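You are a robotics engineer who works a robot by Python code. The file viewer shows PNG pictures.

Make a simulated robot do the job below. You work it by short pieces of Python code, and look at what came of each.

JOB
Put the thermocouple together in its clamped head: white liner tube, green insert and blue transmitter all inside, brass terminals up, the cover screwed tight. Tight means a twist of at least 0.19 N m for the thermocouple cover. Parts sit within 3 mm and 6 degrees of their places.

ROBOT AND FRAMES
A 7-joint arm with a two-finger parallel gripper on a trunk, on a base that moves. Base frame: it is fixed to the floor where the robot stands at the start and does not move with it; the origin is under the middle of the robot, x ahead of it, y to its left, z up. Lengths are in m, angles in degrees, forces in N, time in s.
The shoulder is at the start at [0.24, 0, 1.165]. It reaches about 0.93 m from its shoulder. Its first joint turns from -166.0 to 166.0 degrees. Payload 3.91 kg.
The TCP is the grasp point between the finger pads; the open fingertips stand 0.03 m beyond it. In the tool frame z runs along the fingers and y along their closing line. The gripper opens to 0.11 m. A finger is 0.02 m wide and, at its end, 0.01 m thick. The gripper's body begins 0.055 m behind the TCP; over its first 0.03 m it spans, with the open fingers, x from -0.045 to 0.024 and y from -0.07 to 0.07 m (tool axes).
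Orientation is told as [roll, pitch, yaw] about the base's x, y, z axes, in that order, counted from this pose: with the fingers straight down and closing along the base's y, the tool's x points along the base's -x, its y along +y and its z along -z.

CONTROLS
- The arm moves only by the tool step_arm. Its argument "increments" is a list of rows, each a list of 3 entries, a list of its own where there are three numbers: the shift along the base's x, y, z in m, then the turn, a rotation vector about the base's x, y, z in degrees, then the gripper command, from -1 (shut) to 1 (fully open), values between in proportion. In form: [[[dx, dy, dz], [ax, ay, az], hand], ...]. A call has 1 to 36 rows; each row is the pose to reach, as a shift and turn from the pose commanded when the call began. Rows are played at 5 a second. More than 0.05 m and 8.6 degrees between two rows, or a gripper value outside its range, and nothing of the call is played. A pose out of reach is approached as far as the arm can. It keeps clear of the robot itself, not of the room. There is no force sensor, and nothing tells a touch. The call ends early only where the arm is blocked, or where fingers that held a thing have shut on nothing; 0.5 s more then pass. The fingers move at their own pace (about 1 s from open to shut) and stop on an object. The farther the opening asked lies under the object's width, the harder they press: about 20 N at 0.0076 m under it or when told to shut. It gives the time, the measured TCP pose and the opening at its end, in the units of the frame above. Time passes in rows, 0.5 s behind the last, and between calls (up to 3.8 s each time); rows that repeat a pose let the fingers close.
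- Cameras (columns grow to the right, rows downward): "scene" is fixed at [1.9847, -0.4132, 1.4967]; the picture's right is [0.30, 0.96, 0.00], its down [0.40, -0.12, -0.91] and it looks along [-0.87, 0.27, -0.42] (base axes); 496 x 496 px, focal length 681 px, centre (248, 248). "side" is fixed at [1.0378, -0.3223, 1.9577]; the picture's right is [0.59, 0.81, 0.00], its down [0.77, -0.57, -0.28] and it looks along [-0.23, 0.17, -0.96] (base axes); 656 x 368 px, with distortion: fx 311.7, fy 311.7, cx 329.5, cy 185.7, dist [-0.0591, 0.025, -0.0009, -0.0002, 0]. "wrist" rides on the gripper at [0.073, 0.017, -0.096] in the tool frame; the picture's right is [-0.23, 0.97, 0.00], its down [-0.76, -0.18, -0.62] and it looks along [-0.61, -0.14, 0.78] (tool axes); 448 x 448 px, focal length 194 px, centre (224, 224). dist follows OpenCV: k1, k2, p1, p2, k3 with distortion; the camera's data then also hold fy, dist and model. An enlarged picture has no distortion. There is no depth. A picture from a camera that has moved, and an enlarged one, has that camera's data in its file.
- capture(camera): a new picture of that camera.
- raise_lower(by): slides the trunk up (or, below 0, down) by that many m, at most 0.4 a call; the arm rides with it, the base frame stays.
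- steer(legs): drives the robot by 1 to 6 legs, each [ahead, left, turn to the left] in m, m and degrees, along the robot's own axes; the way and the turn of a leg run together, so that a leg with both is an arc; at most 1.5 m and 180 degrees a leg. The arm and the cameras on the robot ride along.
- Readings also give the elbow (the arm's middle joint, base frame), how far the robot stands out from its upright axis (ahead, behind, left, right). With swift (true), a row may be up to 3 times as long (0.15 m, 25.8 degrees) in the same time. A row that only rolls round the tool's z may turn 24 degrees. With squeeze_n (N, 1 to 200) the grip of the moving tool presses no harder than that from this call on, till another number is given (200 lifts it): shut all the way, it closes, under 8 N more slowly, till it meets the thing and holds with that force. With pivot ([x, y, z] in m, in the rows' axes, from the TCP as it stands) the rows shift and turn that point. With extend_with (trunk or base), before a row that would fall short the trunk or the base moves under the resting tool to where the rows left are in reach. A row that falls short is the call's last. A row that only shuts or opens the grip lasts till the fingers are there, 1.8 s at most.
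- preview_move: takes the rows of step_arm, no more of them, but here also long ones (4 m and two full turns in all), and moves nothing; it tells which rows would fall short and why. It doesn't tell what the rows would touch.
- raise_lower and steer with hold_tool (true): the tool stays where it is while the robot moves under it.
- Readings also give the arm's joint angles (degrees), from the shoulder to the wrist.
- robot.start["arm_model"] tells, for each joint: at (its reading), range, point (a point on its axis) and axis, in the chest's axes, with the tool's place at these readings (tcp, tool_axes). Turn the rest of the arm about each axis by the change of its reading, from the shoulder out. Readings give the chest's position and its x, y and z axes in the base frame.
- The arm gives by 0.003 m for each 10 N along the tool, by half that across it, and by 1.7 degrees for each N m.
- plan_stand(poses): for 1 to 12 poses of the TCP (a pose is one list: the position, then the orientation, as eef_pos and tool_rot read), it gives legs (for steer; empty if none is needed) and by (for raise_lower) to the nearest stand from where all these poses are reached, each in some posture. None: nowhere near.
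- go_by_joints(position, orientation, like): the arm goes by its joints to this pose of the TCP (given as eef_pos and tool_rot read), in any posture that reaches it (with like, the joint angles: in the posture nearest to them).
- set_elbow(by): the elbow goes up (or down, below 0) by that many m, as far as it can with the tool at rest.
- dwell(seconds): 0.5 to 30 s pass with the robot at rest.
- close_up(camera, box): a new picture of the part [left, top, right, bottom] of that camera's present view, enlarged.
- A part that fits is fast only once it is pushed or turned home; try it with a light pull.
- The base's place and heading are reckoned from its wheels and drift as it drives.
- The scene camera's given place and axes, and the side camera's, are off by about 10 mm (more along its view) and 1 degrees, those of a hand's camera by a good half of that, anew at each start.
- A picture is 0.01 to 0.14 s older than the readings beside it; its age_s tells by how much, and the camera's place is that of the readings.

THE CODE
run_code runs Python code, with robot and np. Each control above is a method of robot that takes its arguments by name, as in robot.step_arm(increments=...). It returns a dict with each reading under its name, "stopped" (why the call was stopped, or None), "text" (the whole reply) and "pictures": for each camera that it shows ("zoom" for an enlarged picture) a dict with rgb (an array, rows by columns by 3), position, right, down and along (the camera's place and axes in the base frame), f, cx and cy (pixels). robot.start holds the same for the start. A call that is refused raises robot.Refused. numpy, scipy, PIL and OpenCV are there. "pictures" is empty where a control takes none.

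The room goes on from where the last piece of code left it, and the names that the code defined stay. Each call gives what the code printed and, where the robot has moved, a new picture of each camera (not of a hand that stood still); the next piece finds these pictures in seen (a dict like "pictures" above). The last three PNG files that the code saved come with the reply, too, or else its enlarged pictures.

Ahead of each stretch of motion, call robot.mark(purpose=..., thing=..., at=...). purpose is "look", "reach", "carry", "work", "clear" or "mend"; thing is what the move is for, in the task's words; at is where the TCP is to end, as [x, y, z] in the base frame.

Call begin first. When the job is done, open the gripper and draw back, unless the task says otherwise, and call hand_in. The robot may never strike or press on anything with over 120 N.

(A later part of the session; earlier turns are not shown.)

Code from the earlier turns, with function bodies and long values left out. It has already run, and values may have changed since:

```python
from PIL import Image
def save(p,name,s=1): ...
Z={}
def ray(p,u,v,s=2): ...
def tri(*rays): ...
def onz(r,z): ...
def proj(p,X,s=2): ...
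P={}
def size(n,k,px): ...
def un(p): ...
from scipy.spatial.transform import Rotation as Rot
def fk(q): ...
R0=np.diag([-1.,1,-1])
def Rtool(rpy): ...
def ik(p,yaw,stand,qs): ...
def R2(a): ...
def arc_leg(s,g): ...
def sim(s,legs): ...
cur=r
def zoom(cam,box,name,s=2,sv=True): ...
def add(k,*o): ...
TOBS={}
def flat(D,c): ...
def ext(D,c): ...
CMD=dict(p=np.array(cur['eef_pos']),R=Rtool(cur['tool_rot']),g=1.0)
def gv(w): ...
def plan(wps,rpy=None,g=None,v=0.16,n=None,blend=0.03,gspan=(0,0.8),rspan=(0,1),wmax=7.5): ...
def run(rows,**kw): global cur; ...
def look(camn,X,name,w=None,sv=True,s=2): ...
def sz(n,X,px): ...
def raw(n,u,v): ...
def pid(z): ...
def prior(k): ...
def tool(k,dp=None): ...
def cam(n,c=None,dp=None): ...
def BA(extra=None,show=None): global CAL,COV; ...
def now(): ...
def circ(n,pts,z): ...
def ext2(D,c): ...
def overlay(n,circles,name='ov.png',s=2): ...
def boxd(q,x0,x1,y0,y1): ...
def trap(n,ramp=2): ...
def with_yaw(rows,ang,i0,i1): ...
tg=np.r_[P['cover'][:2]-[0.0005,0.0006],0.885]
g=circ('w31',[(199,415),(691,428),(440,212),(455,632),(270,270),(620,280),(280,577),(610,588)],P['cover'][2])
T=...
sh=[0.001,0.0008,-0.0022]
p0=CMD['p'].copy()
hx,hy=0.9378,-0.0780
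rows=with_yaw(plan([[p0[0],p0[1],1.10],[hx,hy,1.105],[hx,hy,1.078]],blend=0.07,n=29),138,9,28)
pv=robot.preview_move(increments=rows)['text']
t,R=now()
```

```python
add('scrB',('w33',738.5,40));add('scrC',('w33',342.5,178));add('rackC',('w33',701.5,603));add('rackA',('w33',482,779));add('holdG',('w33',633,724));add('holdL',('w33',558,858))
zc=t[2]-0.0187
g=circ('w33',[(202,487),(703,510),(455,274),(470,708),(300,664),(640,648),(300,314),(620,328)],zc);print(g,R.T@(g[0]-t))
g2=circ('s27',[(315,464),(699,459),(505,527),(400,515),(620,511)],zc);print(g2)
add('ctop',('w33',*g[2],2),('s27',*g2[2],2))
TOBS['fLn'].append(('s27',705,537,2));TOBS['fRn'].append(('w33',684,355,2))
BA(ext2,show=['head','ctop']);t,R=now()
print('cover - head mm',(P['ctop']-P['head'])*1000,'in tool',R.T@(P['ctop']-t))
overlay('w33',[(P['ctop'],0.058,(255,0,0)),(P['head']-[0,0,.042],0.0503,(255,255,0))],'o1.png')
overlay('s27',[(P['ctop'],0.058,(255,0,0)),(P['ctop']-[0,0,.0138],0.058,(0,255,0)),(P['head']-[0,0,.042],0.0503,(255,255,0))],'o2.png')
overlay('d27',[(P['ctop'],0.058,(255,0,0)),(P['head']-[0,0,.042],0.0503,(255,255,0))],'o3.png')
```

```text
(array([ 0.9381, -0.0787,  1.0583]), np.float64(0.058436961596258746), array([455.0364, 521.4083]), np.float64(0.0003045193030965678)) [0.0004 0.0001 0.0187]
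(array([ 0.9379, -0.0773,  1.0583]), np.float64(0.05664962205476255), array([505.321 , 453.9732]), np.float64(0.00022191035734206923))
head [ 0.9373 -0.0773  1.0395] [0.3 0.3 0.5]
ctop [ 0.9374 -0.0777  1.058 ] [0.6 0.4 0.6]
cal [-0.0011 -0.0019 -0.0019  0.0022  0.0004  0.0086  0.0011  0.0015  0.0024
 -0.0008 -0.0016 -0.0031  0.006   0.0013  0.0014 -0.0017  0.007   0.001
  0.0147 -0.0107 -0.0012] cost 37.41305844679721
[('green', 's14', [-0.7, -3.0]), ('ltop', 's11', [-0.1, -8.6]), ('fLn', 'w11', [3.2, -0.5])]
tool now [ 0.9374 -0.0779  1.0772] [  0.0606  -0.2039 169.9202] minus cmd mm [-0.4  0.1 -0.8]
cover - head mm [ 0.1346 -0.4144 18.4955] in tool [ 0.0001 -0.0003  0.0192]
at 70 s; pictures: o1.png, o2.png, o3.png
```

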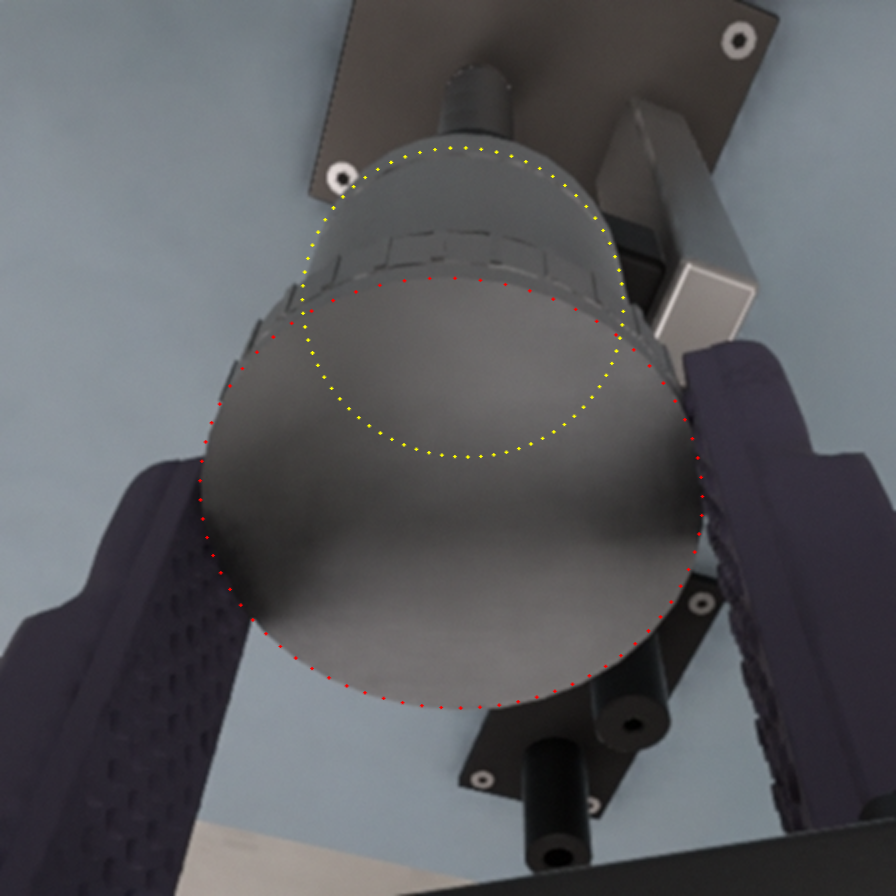

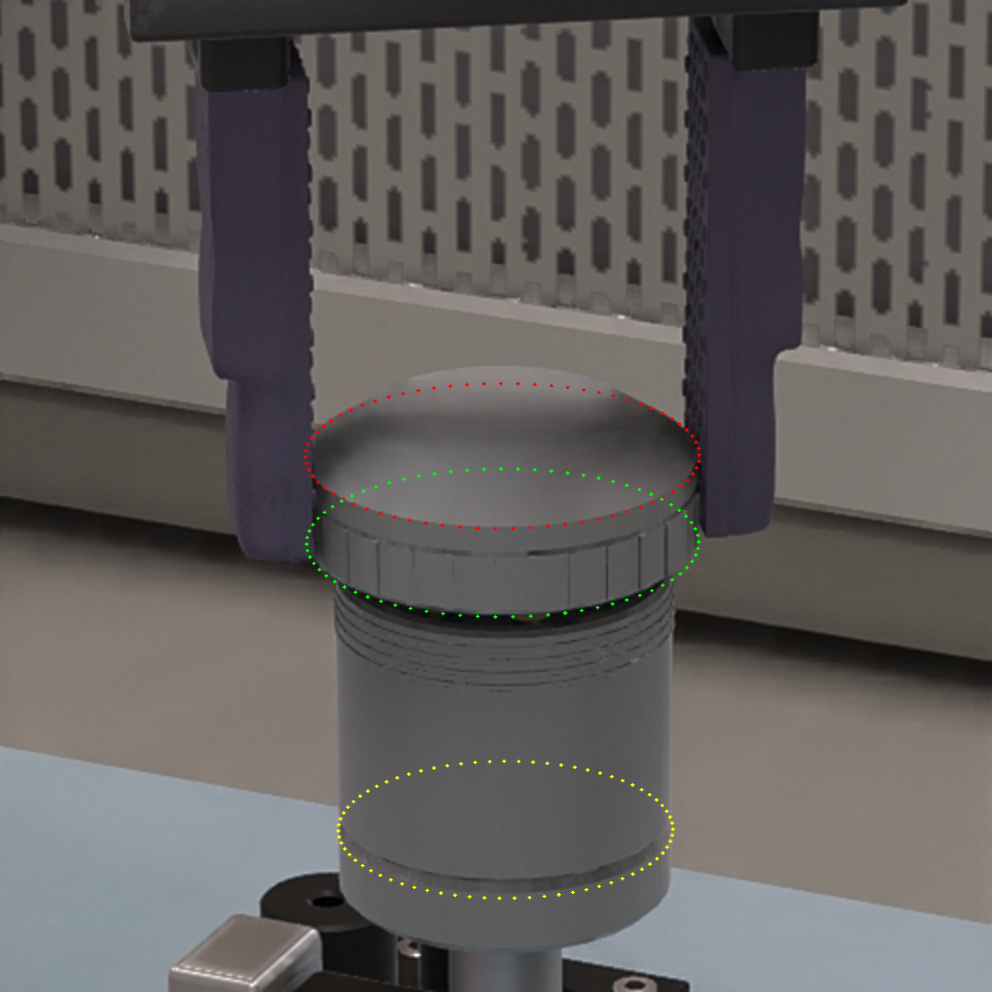

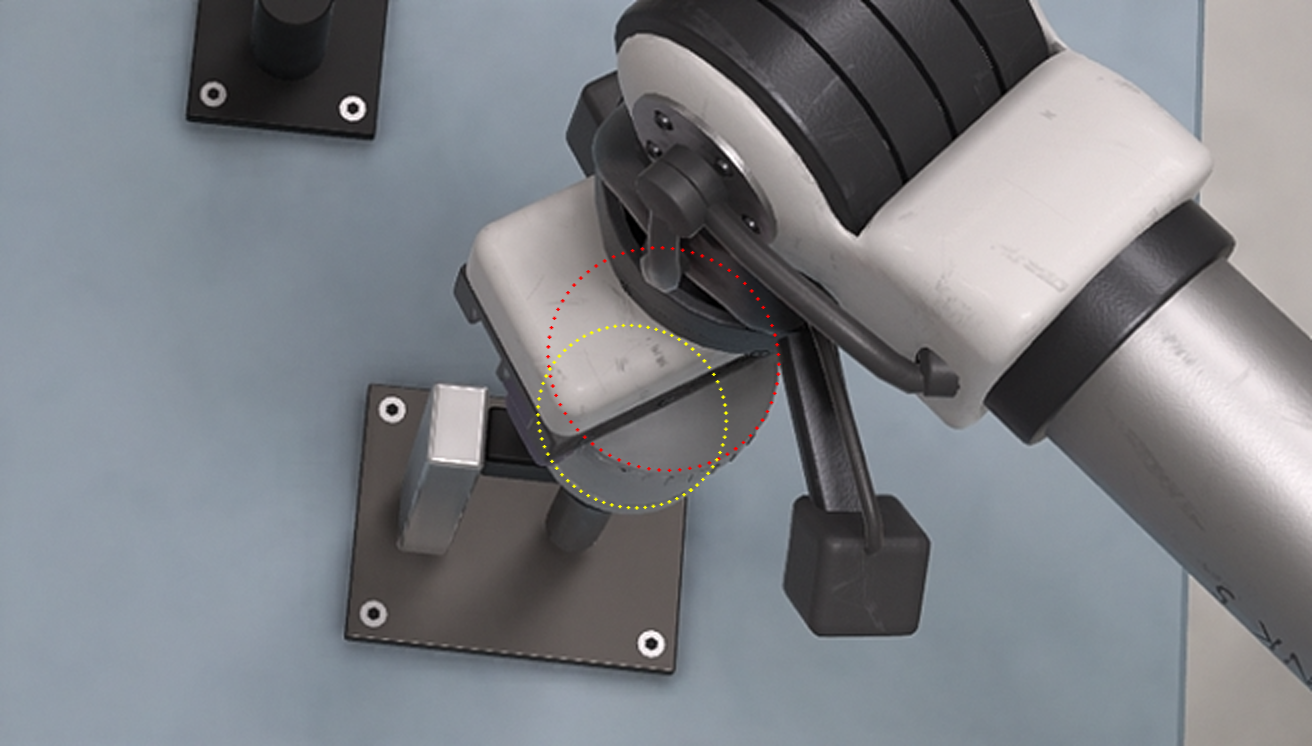

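```python
print('gland end',tri(ray(cam('w2'),380,759),ray(cam('w13'),104,325)),'hex',sz('w13',P['head']-[0,0,.028],160))
robot.mark(purpose='carry',thing='thermocouple cover',at=[0.937,-0.077,1.066])
rows=[[[-0.0001,0.0001,-z],[0,0,0],-1] for z in (.002,.0045,.007,.009,.0105,.0115)]
run(rows)
look('wrist',P['head'],'w34',w=150);look('scene',P['head']+[0,0,.01],'s28');t,R=now()
```

```text
gland end (array([ 0.9049, -0.0481,  1.008 ]), [5.740634728970839e-05, 5.7406347289447104e-05]) hex 0.01907983332609865
clock: 70.9
eef_pos: [0.9373, -0.0773, 1.0675]
tool_rot: [0.1, 0.0, 170.0]
finger_gap: 0.0568
joint angles: [-41.6, 109.9, 89.0, 105.8, 70.6, 85.5, -164.4]
elbow: [1.2908, -0.0093, 1.2886]
joints allow a turn about the tool's z of: [340.0, -10.0]
trunk travel left (down, up): [-0.68, 0.002]
robot x, y, heading: [1.2947, 0.543, -110.9]
stands out: [0.766, 0.34, 0.34, 0.34]
chest position: [1.241, 0.4122, 1.1652]
chest axes: [[-0.3556, -0.9346, 0.0004], [0.9346, -0.3556, -0.0001], [0.0002, 0.0003, 1.0]]
stopped None cmd [ 0.9377 -0.0779  1.0665] [ -0.0004   0.0001 170.    ] err mm [-0.4  0.6  1. ]
tool now [ 0.9368 -0.0781  1.0684] [  0.1134  -0.0565 169.9269] minus cmd mm [-0.9 -0.2  1.9]
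at 71 s; pictures: scene, wrist, side, w34.png, s28.png
```

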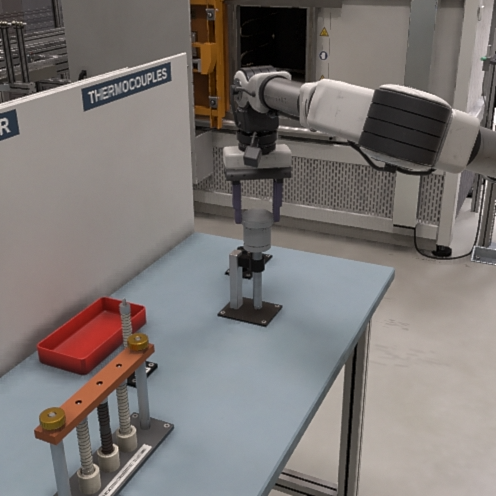

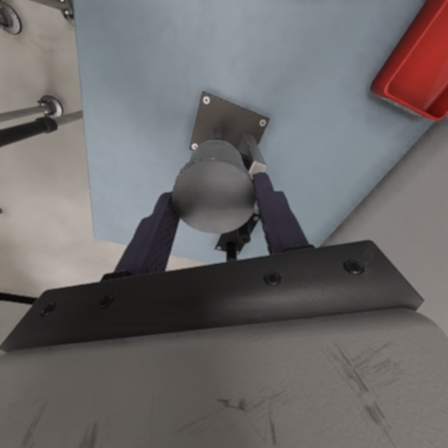

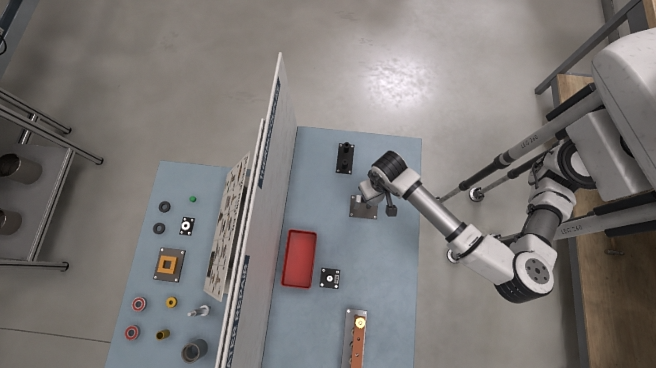

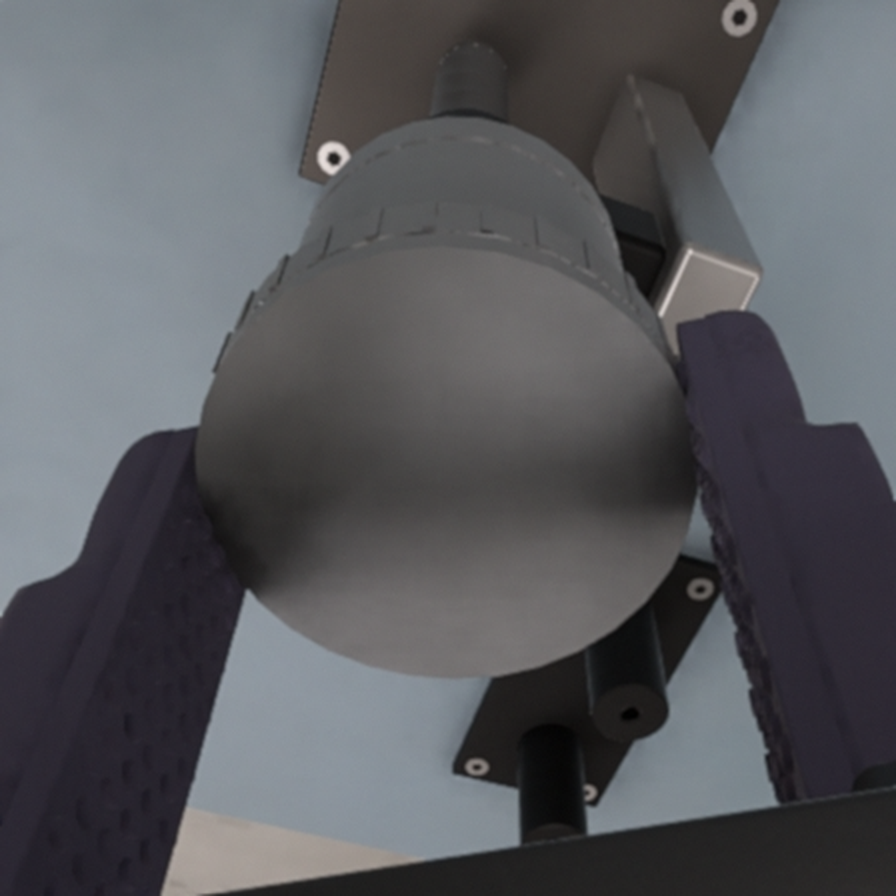

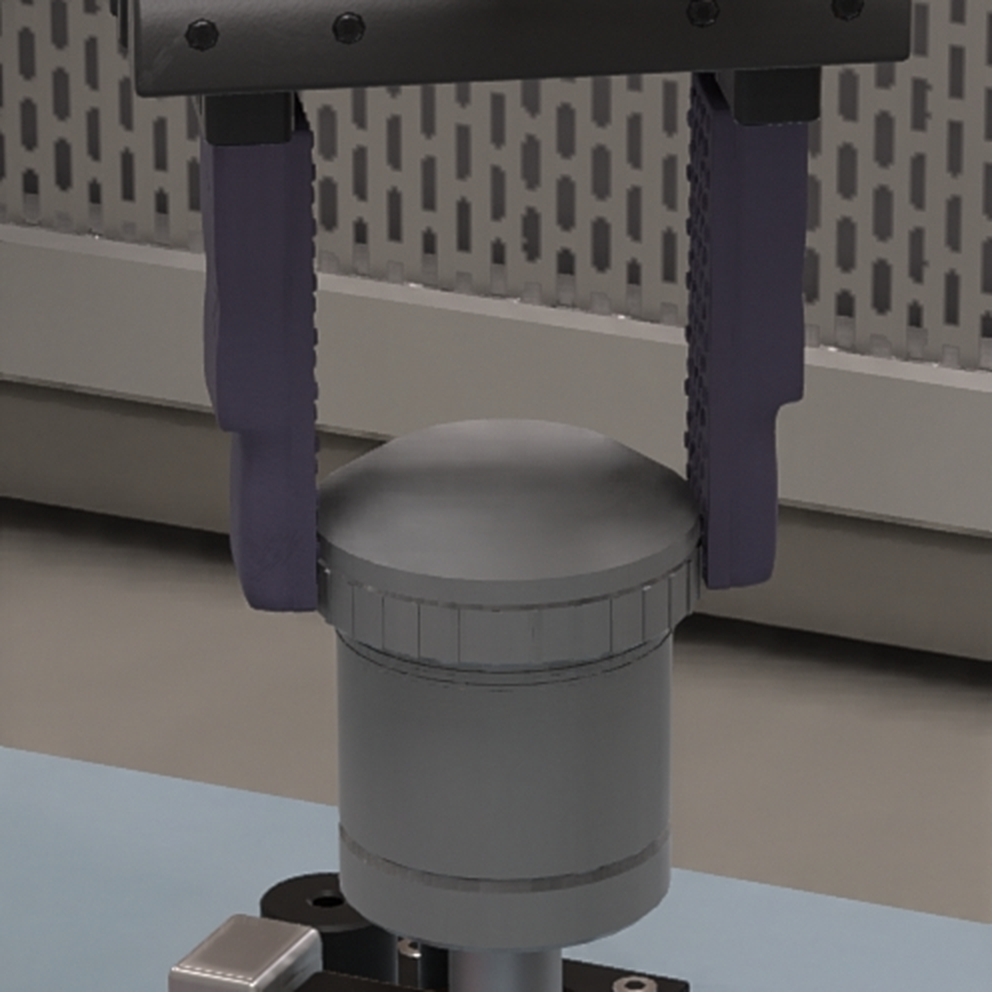

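```python
robot.mark(purpose='work',thing='thermocouple cover',at=[0.937,-0.077,1.063])
def turn(ang,dz,n,**kw):
    s=trap(n,1);return run([[[0,0,round(float(dz*x),5)],[0,0,round(float(ang*x),3)],-1] for x in s],**kw)
zoom('wrist',[165,140,265,240],'k0',sv=False)
turn(-135,-0.0006,17)
zoom('wrist',[165,140,265,240],'k1');look('scene',P['head']+[0,0,.01],'s29');t,R=now()
```

```text
clock: 74.7
eef_pos: [0.9385, -0.0773, 1.0688]
tool_rot: [0.2, 0.1, 35.0]
finger_gap: 0.0565
joint angles: [-40.7, 98.8, 80.9, 105.8, 78.9, 96.0, -32.3]
elbow: [1.2904, -0.0247, 1.2277]
joints allow a turn about the tool's z of: [200.0, -140.0]
trunk travel left (down, up): [-0.68, 0.002]
robot x, y, heading: [1.2947, 0.543, -110.9]
stands out: [0.781, 0.34, 0.34, 0.34]
chest position: [1.24, 0.4137, 1.1661]
chest axes: [[-0.3557, -0.9346, 0.0003], [0.9346, -0.3557, -0.0001], [0.0002, 0.0003, 1.0]]
stopped None cmd [ 0.9377 -0.0779  1.0659] [-0.0004  0.0001 35.    ] err mm [0.8 0.6 2.9]
tool now [ 0.9379 -0.0771  1.0687] [ 0.2536  0.0463 35.0193] minus cmd mm [0.2 0.8 2.8]
at 75 s; pictures: scene, wrist, side, k1.png, s29.png
```

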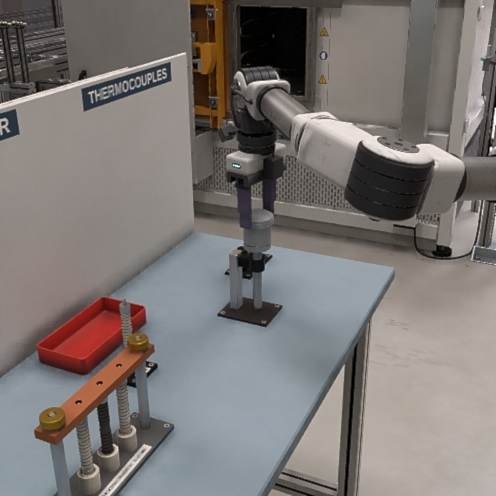

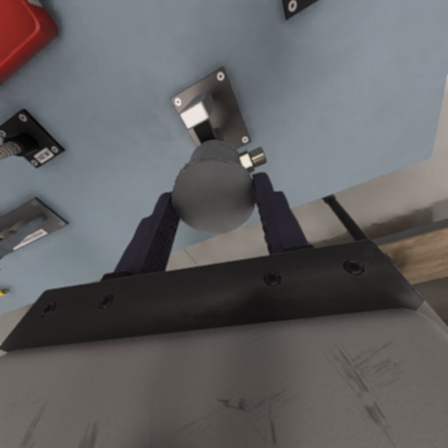

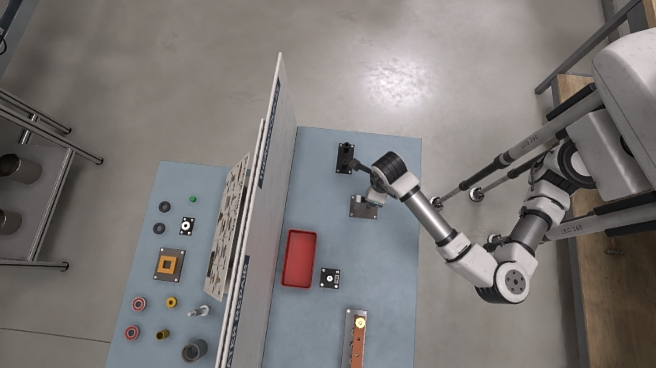

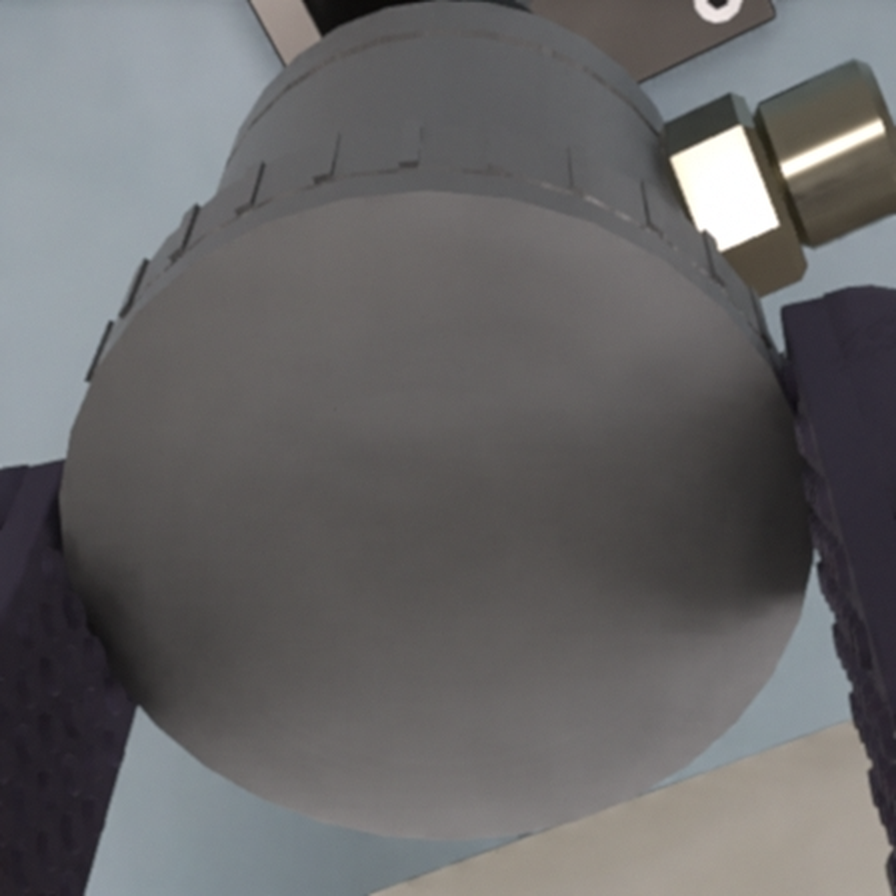

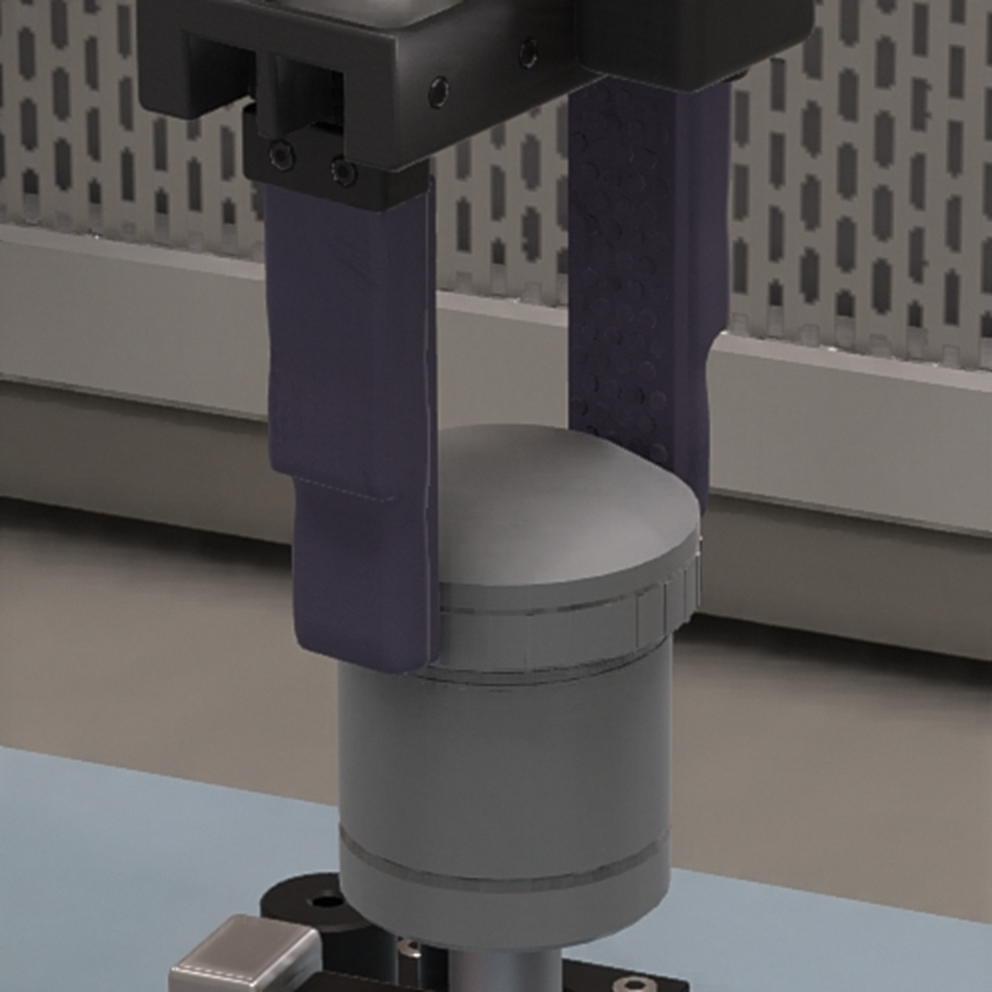

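```python
turn(-135,-0.0004,17)
zoom('wrist',[165,140,265,240],'k2',sv=False);look('scene',P['head']+[0,0,.01],'s30');t,R=now()
def strips(ns,rows,cols,name,s=3,lo=None):
    ims=[]
    for n in ns:
        a=np.asarray(Z[n]['rgb']).astype(float)[rows[0]:rows[1],cols[0]:cols[1]];m=np.median(a);ims.append(np.clip((a-m)*2.5+128,0,255))
    im=np.vstack(ims).astype(np.uint8);Image.fromarray(im).resize((im.shape[1]*s,im.shape[0]*s),Image.LANCZOS).save(name)
strips(['k0','k1','k2'],(40,160),(30,410),'k.png')
```

```text
clock: 78.4
eef_pos: [0.9368, -0.0785, 1.0666]
tool_rot: [0.0, -0.3, -100.0]
finger_gap: 0.0565
joint angles: [-40.4, 97.5, 80.0, 105.9, 80.3, 97.5, 102.3]
elbow: [1.2904, -0.03, 1.2173]
joints allow a turn about the tool's z of: [70.0, -280.0]
trunk travel left (down, up): [-0.68, 0.002]
robot x, y, heading: [1.2947, 0.543, -110.9]
stands out: [0.753, 0.34, 0.34, 0.34]
chest position: [1.2421, 0.4129, 1.1664]
chest axes: [[-0.3556, -0.9346, 0.0001], [0.9346, -0.3556, 0.0], [0.0001, 0.0001, 1.0]]
stopped None cmd [ 0.9377 -0.0779  1.0655] [  -0.0004    0.0001 -100.    ] err mm [-0.9 -0.6  1.1]
tool now [ 0.9364 -0.0783  1.0667] [  -0.0077   -0.288  -100.005 ] minus cmd mm [-1.3 -0.4  1.2]
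at 78 s; pictures: scene, wrist, side, s30.png, k.png
```

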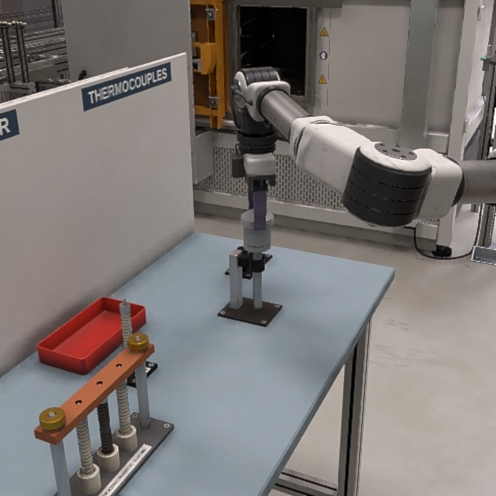

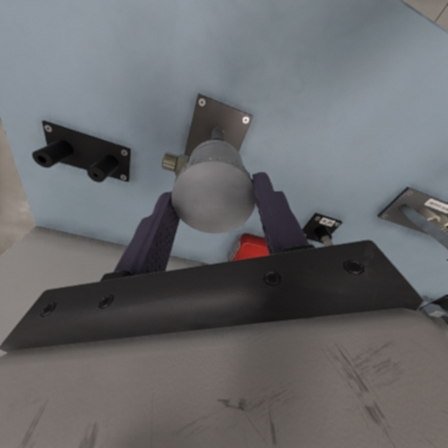

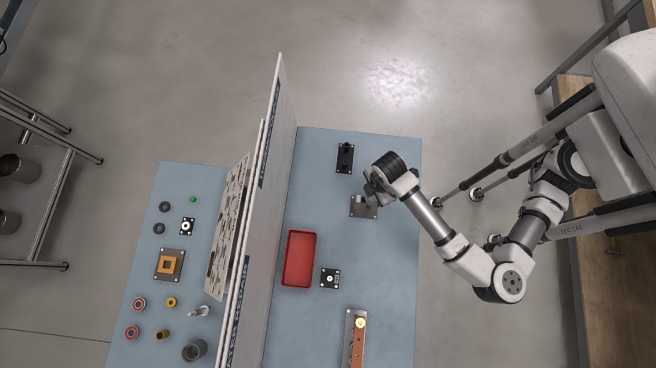

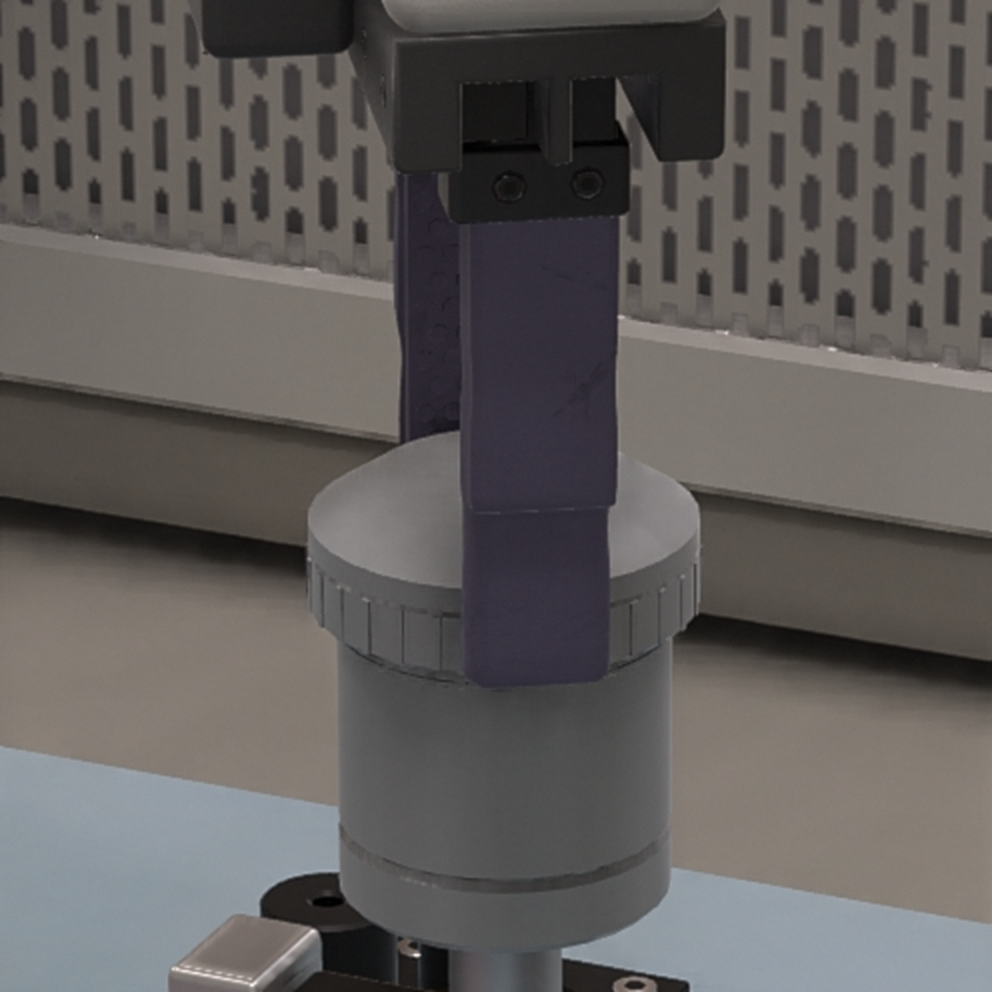

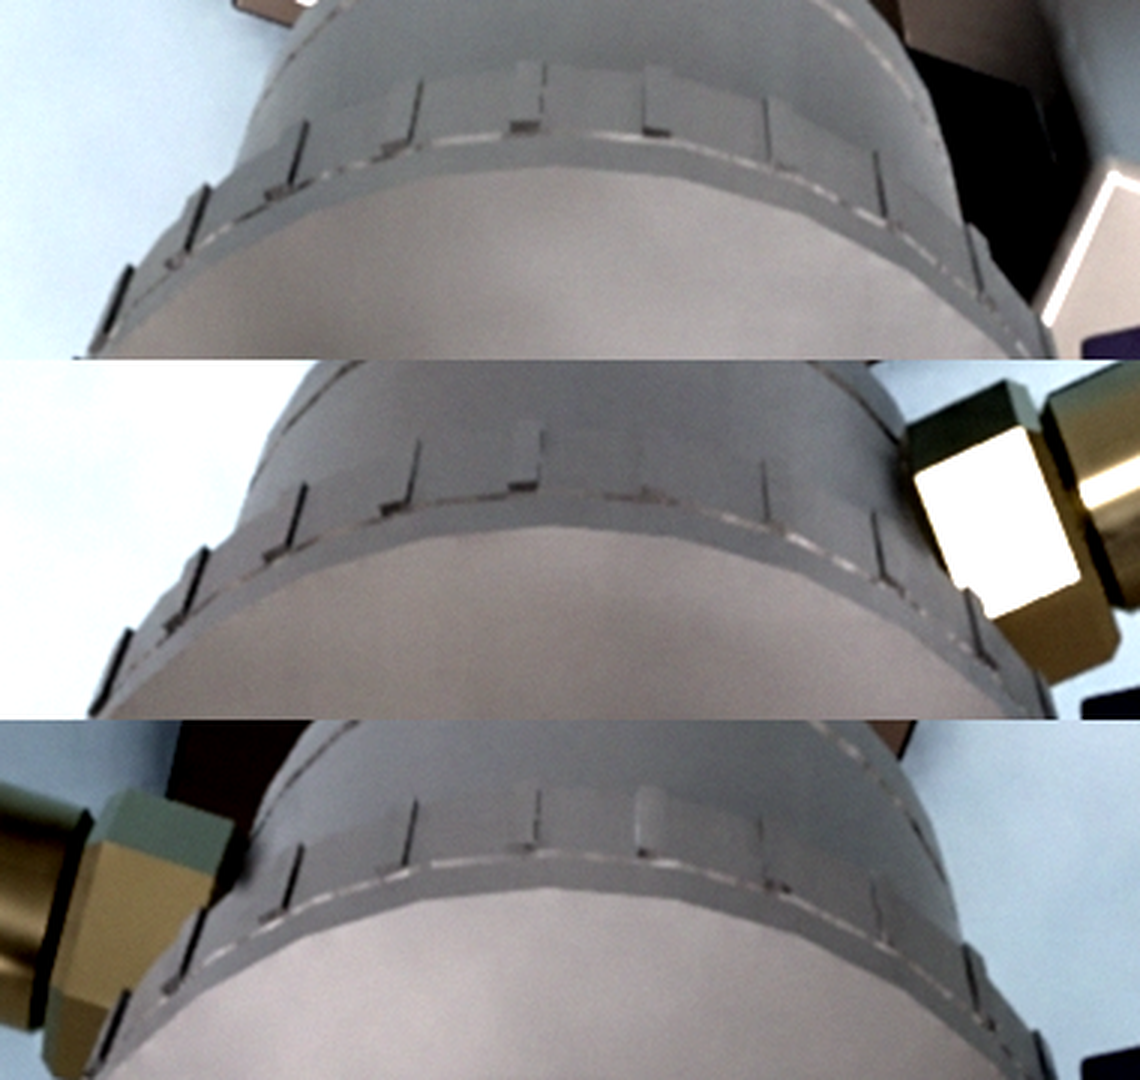

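```python
turn(-64,-0.0001,9)
zoom('wrist',[165,140,265,240],'k3',sv=False);look('scene',P['head']+[0,0,.01],'s31');t,R=now()
strips(['k1','k2','k3'],(40,160),(30,410),'k.png')
```

```text
clock: 80.5
eef_pos: [0.9367, -0.0783, 1.0662]
tool_rot: [0.1, -0.3, -164.0]
finger_gap: 0.0565
joint angles: [-39.9, 94.6, 77.8, 106.0, 82.3, 100.2, 166.0]
elbow: [1.2898, -0.0309, 1.2031]
joints allow a turn about the tool's z of: [0.0, -340.0]
trunk travel left (down, up): [-0.68, 0.002]
robot x, y, heading: [1.2947, 0.543, -110.9]
stands out: [0.765, 0.34, 0.34, 0.34]
chest position: [1.2419, 0.4129, 1.1664]
chest axes: [[-0.3557, -0.9346, 0.0001], [0.9346, -0.3557, 0.0001], [-0.0001, 0.0001, 1.0]]
stopped None cmd [ 0.9377 -0.0779  1.0654] [  -0.0004    0.0001 -164.    ] err mm [-1.  -0.4  0.8]
tool now [ 0.9361 -0.0783  1.0664] [   0.0873   -0.2534 -164.0818] minus cmd mm [-1.6 -0.4  1. ]
at 81 s; pictures: scene, wrist, side, s31.png, k.png
```

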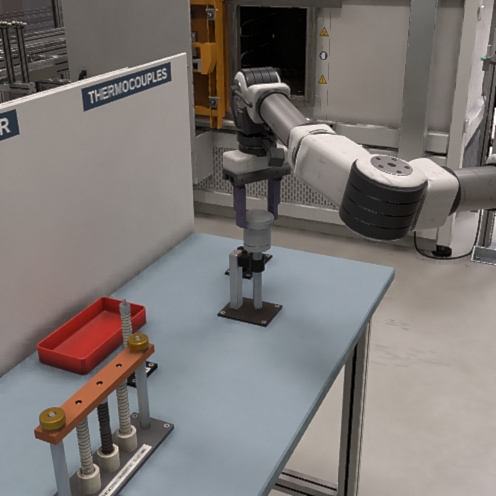

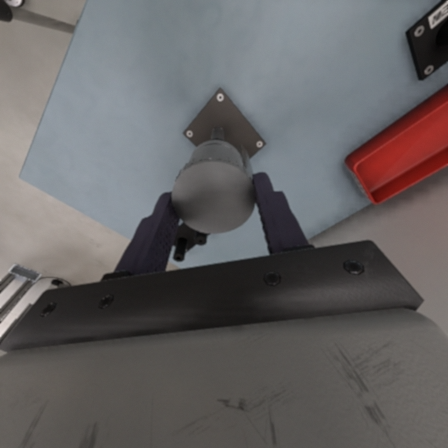

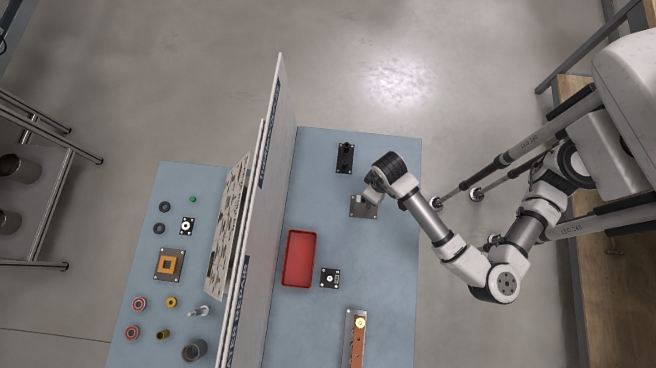

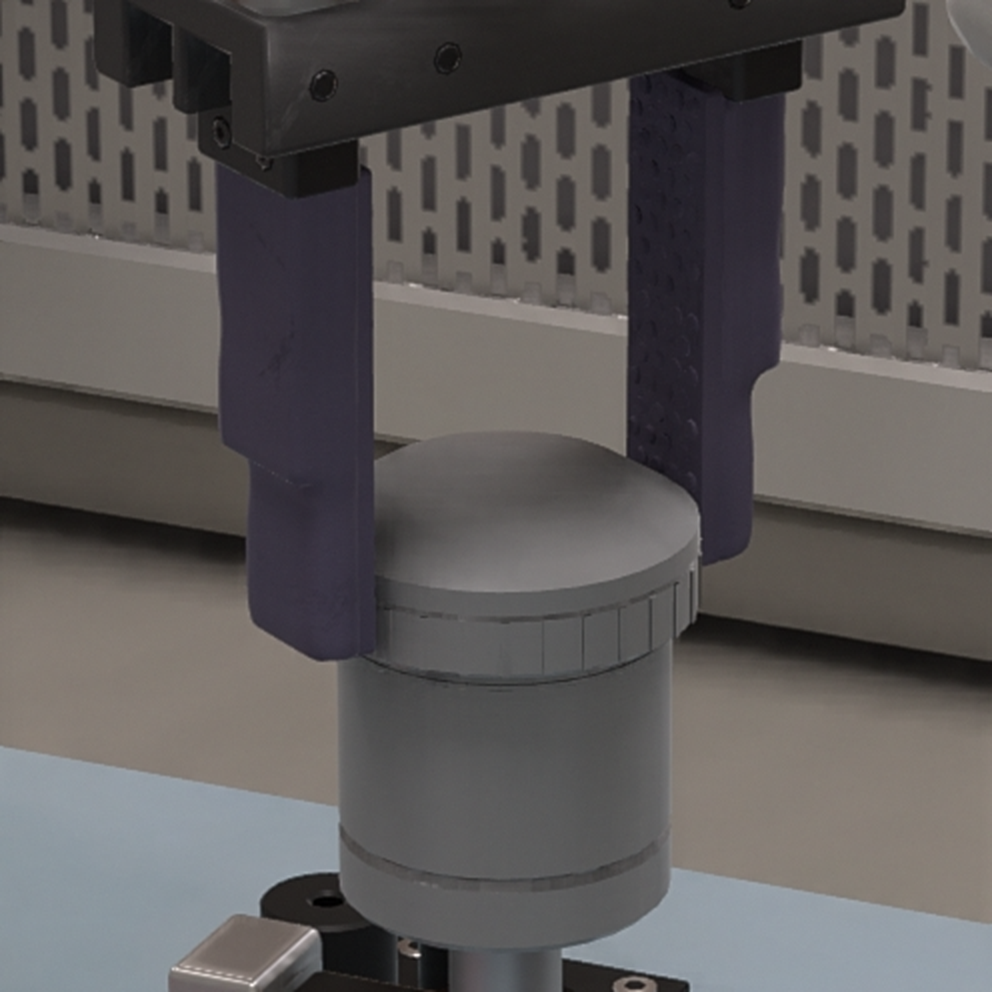

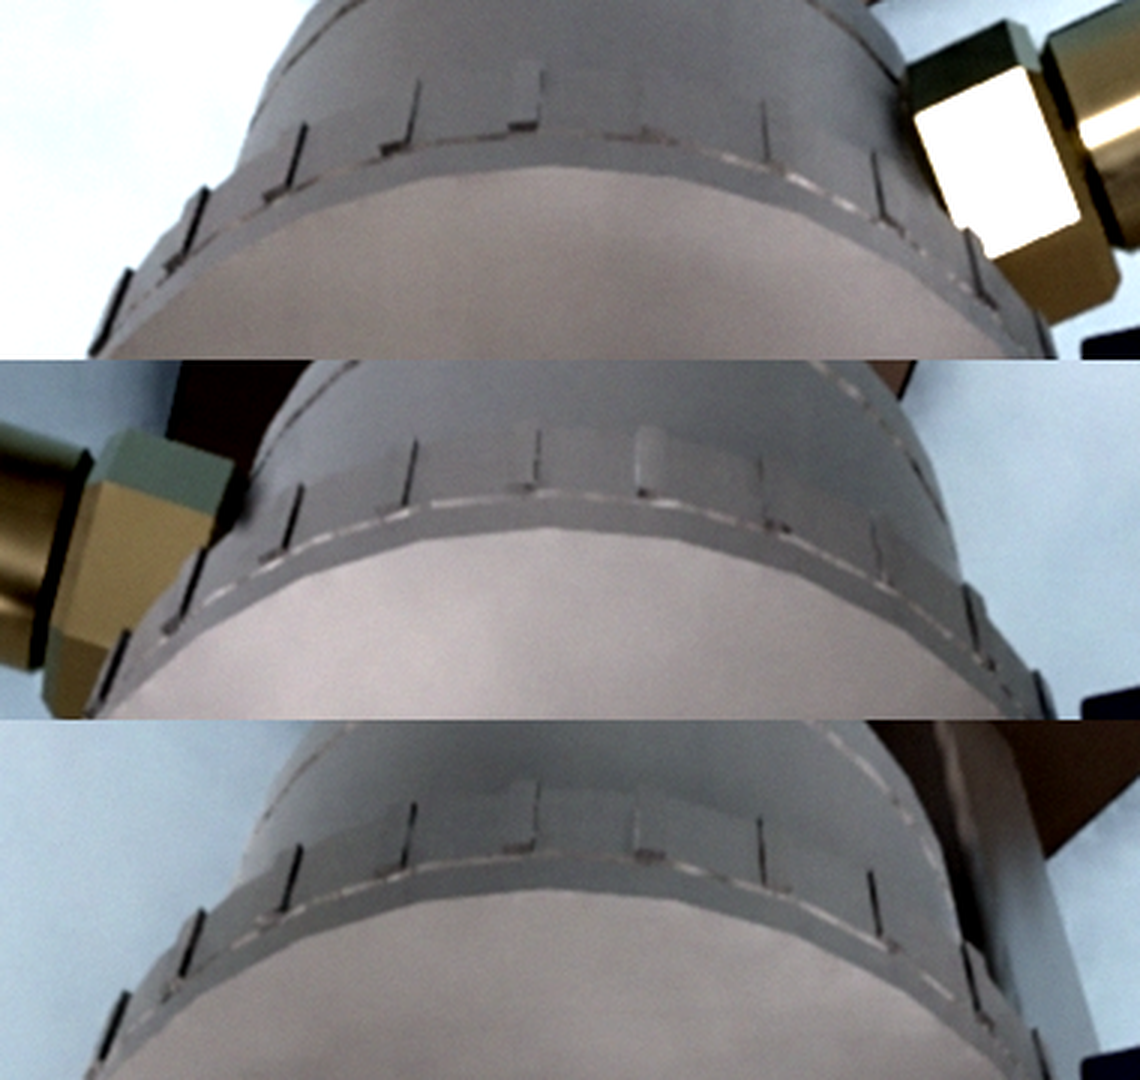

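```python
def regrip(ang,n):
    go=gv(0.069)
    rows=[[[0,0,0],[0,0,0],go]]+[[[0,0,0],[0,0,round(float(ang*x),3)],go] for x in trap(n,1)]+[[[0,0,0],[0,0,ang],-1]]
    return run(rows)
robot.mark(purpose='work',thing='thermocouple cover',at=[0.937,-0.077,1.064])
regrip(330,16)
zoom('wrist',[165,140,265,240],'k4');look('scene',P['head']+[0,0,.01],'s32');t,R=now()
```

```text
clock: 86.0
eef_pos: [0.9374, -0.0769, 1.0641]
tool_rot: [0.2, 0.0, 166.2]
finger_gap: 0.0569
joint angles: [-41.6, 111.6, 90.7, 106.0, 69.5, 83.4, -160.2]
elbow: [1.292, -0.0046, 1.2959]
joints allow a turn about the tool's z of: [330.0, -10.0]
trunk travel left (down, up): [-0.68, 0.002]
robot x, y, heading: [1.2947, 0.543, -110.9]
stands out: [0.765, 0.34, 0.34, 0.34]
chest position: [1.242, 0.4128, 1.166]
chest axes: [[-0.3556, -0.9346, 0.0], [0.9346, -0.3556, 0.0], [0.0, 0.0, 1.0]]
stopped None cmd [ 0.9377 -0.0779  1.0654] [ -0.0004   0.0001 166.    ] err mm [-0.3  1.  -1.3]
tool now [ 0.9368 -0.0766  1.0646] [  0.184   -0.1052 166.2052] minus cmd mm [-0.9  1.3 -0.8]
at 86 s; pictures: scene, wrist, side, k4.png, s32.png
```

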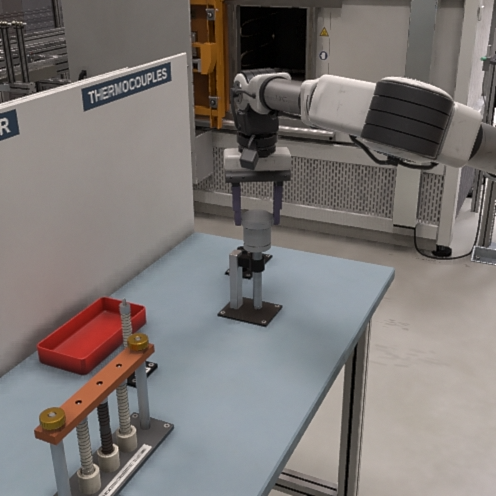

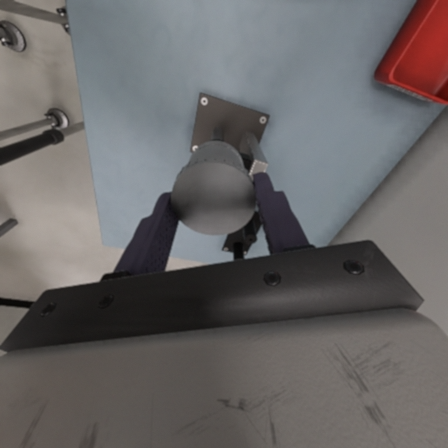

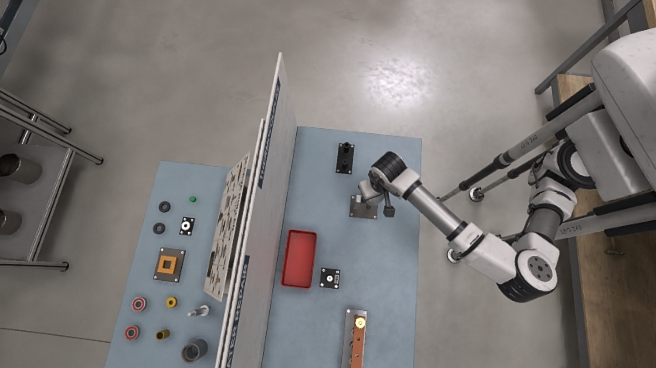

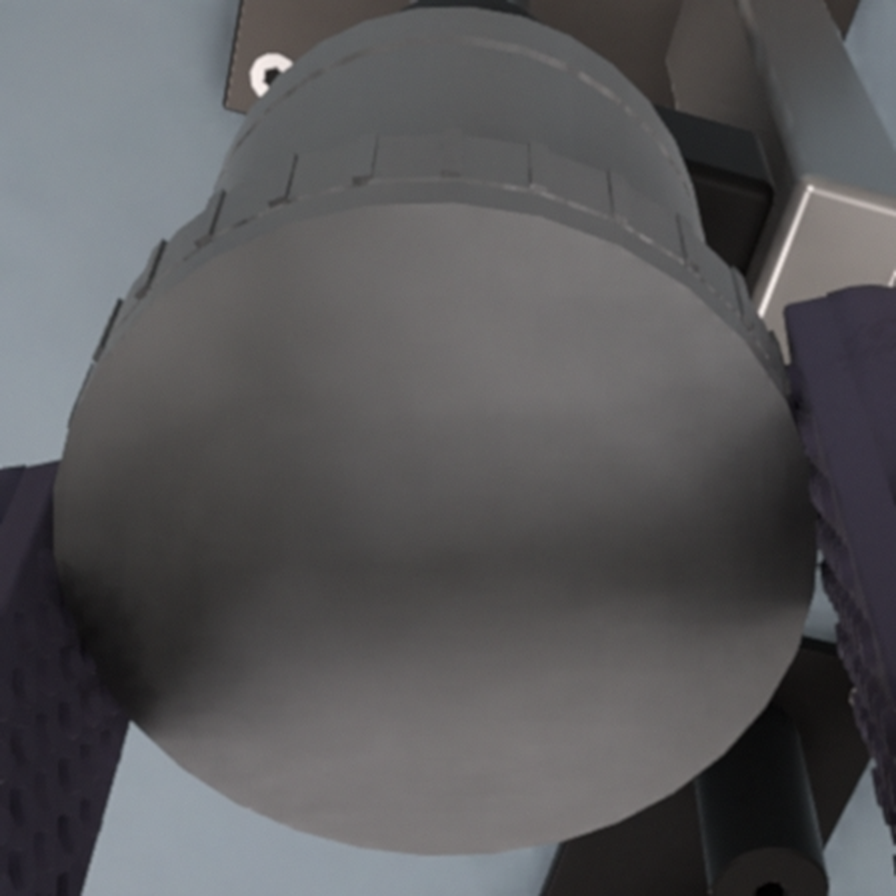

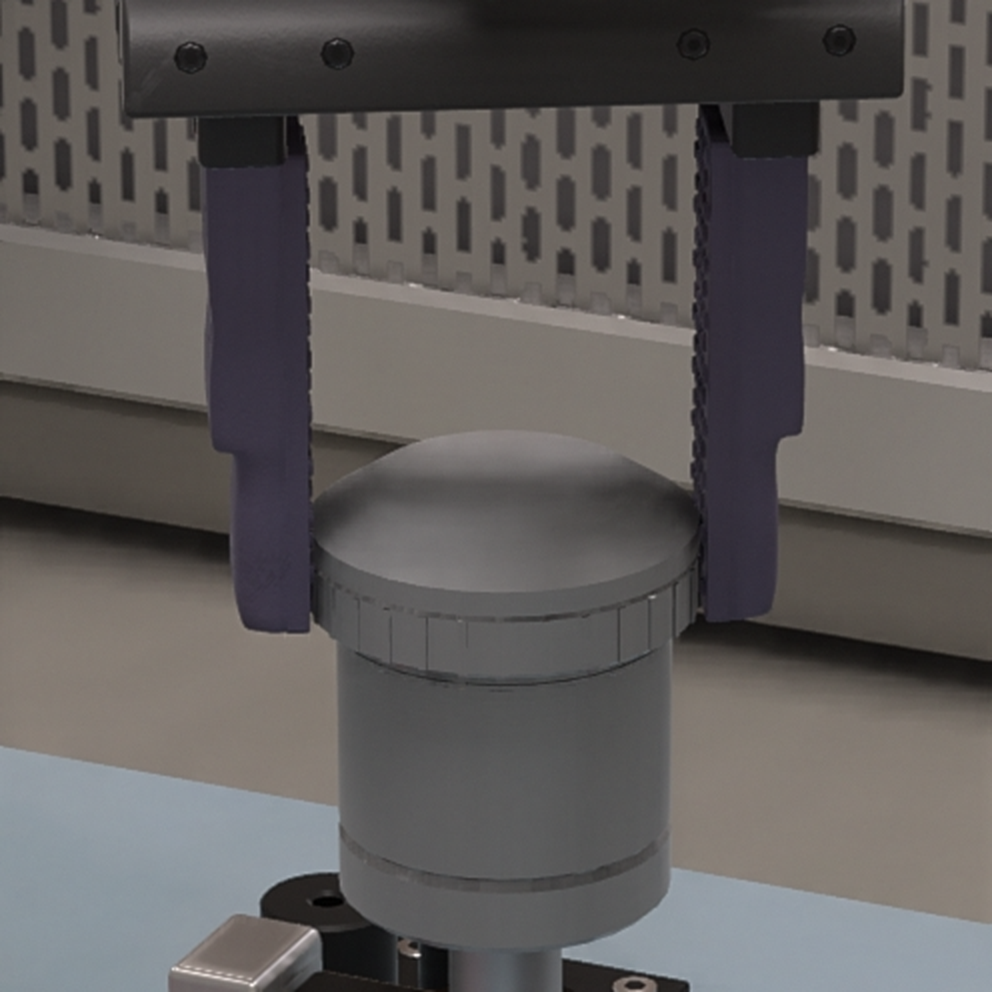

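```python
def lag():
    y=Rot.from_matrix(CMD['R']@R0).as_euler('xyz',degrees=True)[2];return (cur['tool_rot'][2]-y+180)%360-180
import io,contextlib
KS=['k4'];total=334
for i in range(5):
    with contextlib.redirect_stdout(io.StringIO()): turn(-66,-0.0004,9)
    total+=66;n='k%d'%(len(KS)+4);zoom('wrist',[165,140,265,240],n,sv=False);KS.append(n)
    print(total,'lag %.2f'%lag(),cur['eef_pos'],cur['tool_rot'],cur['finger_gap'],cur['joint angles'][6],cur['stopped'])
    if lag()>0.35 or cur['stopped']: break
print(cur['text'])
look('scene',P['head']+[0,0,.01],'s33')
strips(KS[-3:],(40,160),(30,410),'k.png')
```

```text
400 lag -0.10 [0.9378, -0.0766, 1.0637] [0.1, -0.1, 99.9] 0.0569 -95.9 None
466 lag -0.00 [0.938, -0.0769, 1.064] [0.2, 0.0, 34.0] 0.0569 -31.2 None
532 lag -0.20 [0.9379, -0.0774, 1.0636] [0.2, 0.0, -32.2] 0.0569 34.4 None
598 lag -0.20 [0.9382, -0.078, 1.0617] [0.2, -0.1, -98.2] 0.0569 100.1 None
664 lag -0.10 [0.9379, -0.0776, 1.0613] [0.2, -0.1, -164.1] 0.0569 166.0 None
clock: 97.1
eef_pos: [0.9379, -0.0776, 1.0613]
tool_rot: [0.2, -0.1, -164.1]
finger_gap: 0.0569
joint angles: [-40.1, 95.2, 78.8, 106.2, 82.0, 99.1, 166.0]
elbow: [1.2925, -0.0279, 1.2047]
joints allow a turn about the tool's z of: [0.0, -340.0]
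trunk travel left (down, up): [-0.68, 0.002]
robot x, y, heading: [1.2947, 0.543, -110.9]
stands out: [0.766, 0.34, 0.34, 0.34]
chest position: [1.2399, 0.413, 1.1665]
chest axes: [[-0.3556, -0.9346, -0.0006], [0.9346, -0.3556, 0.0001], [-0.0003, -0.0006, 1.0]]
at 97 s; pictures: scene, wrist, side, s33.png, k.png
```

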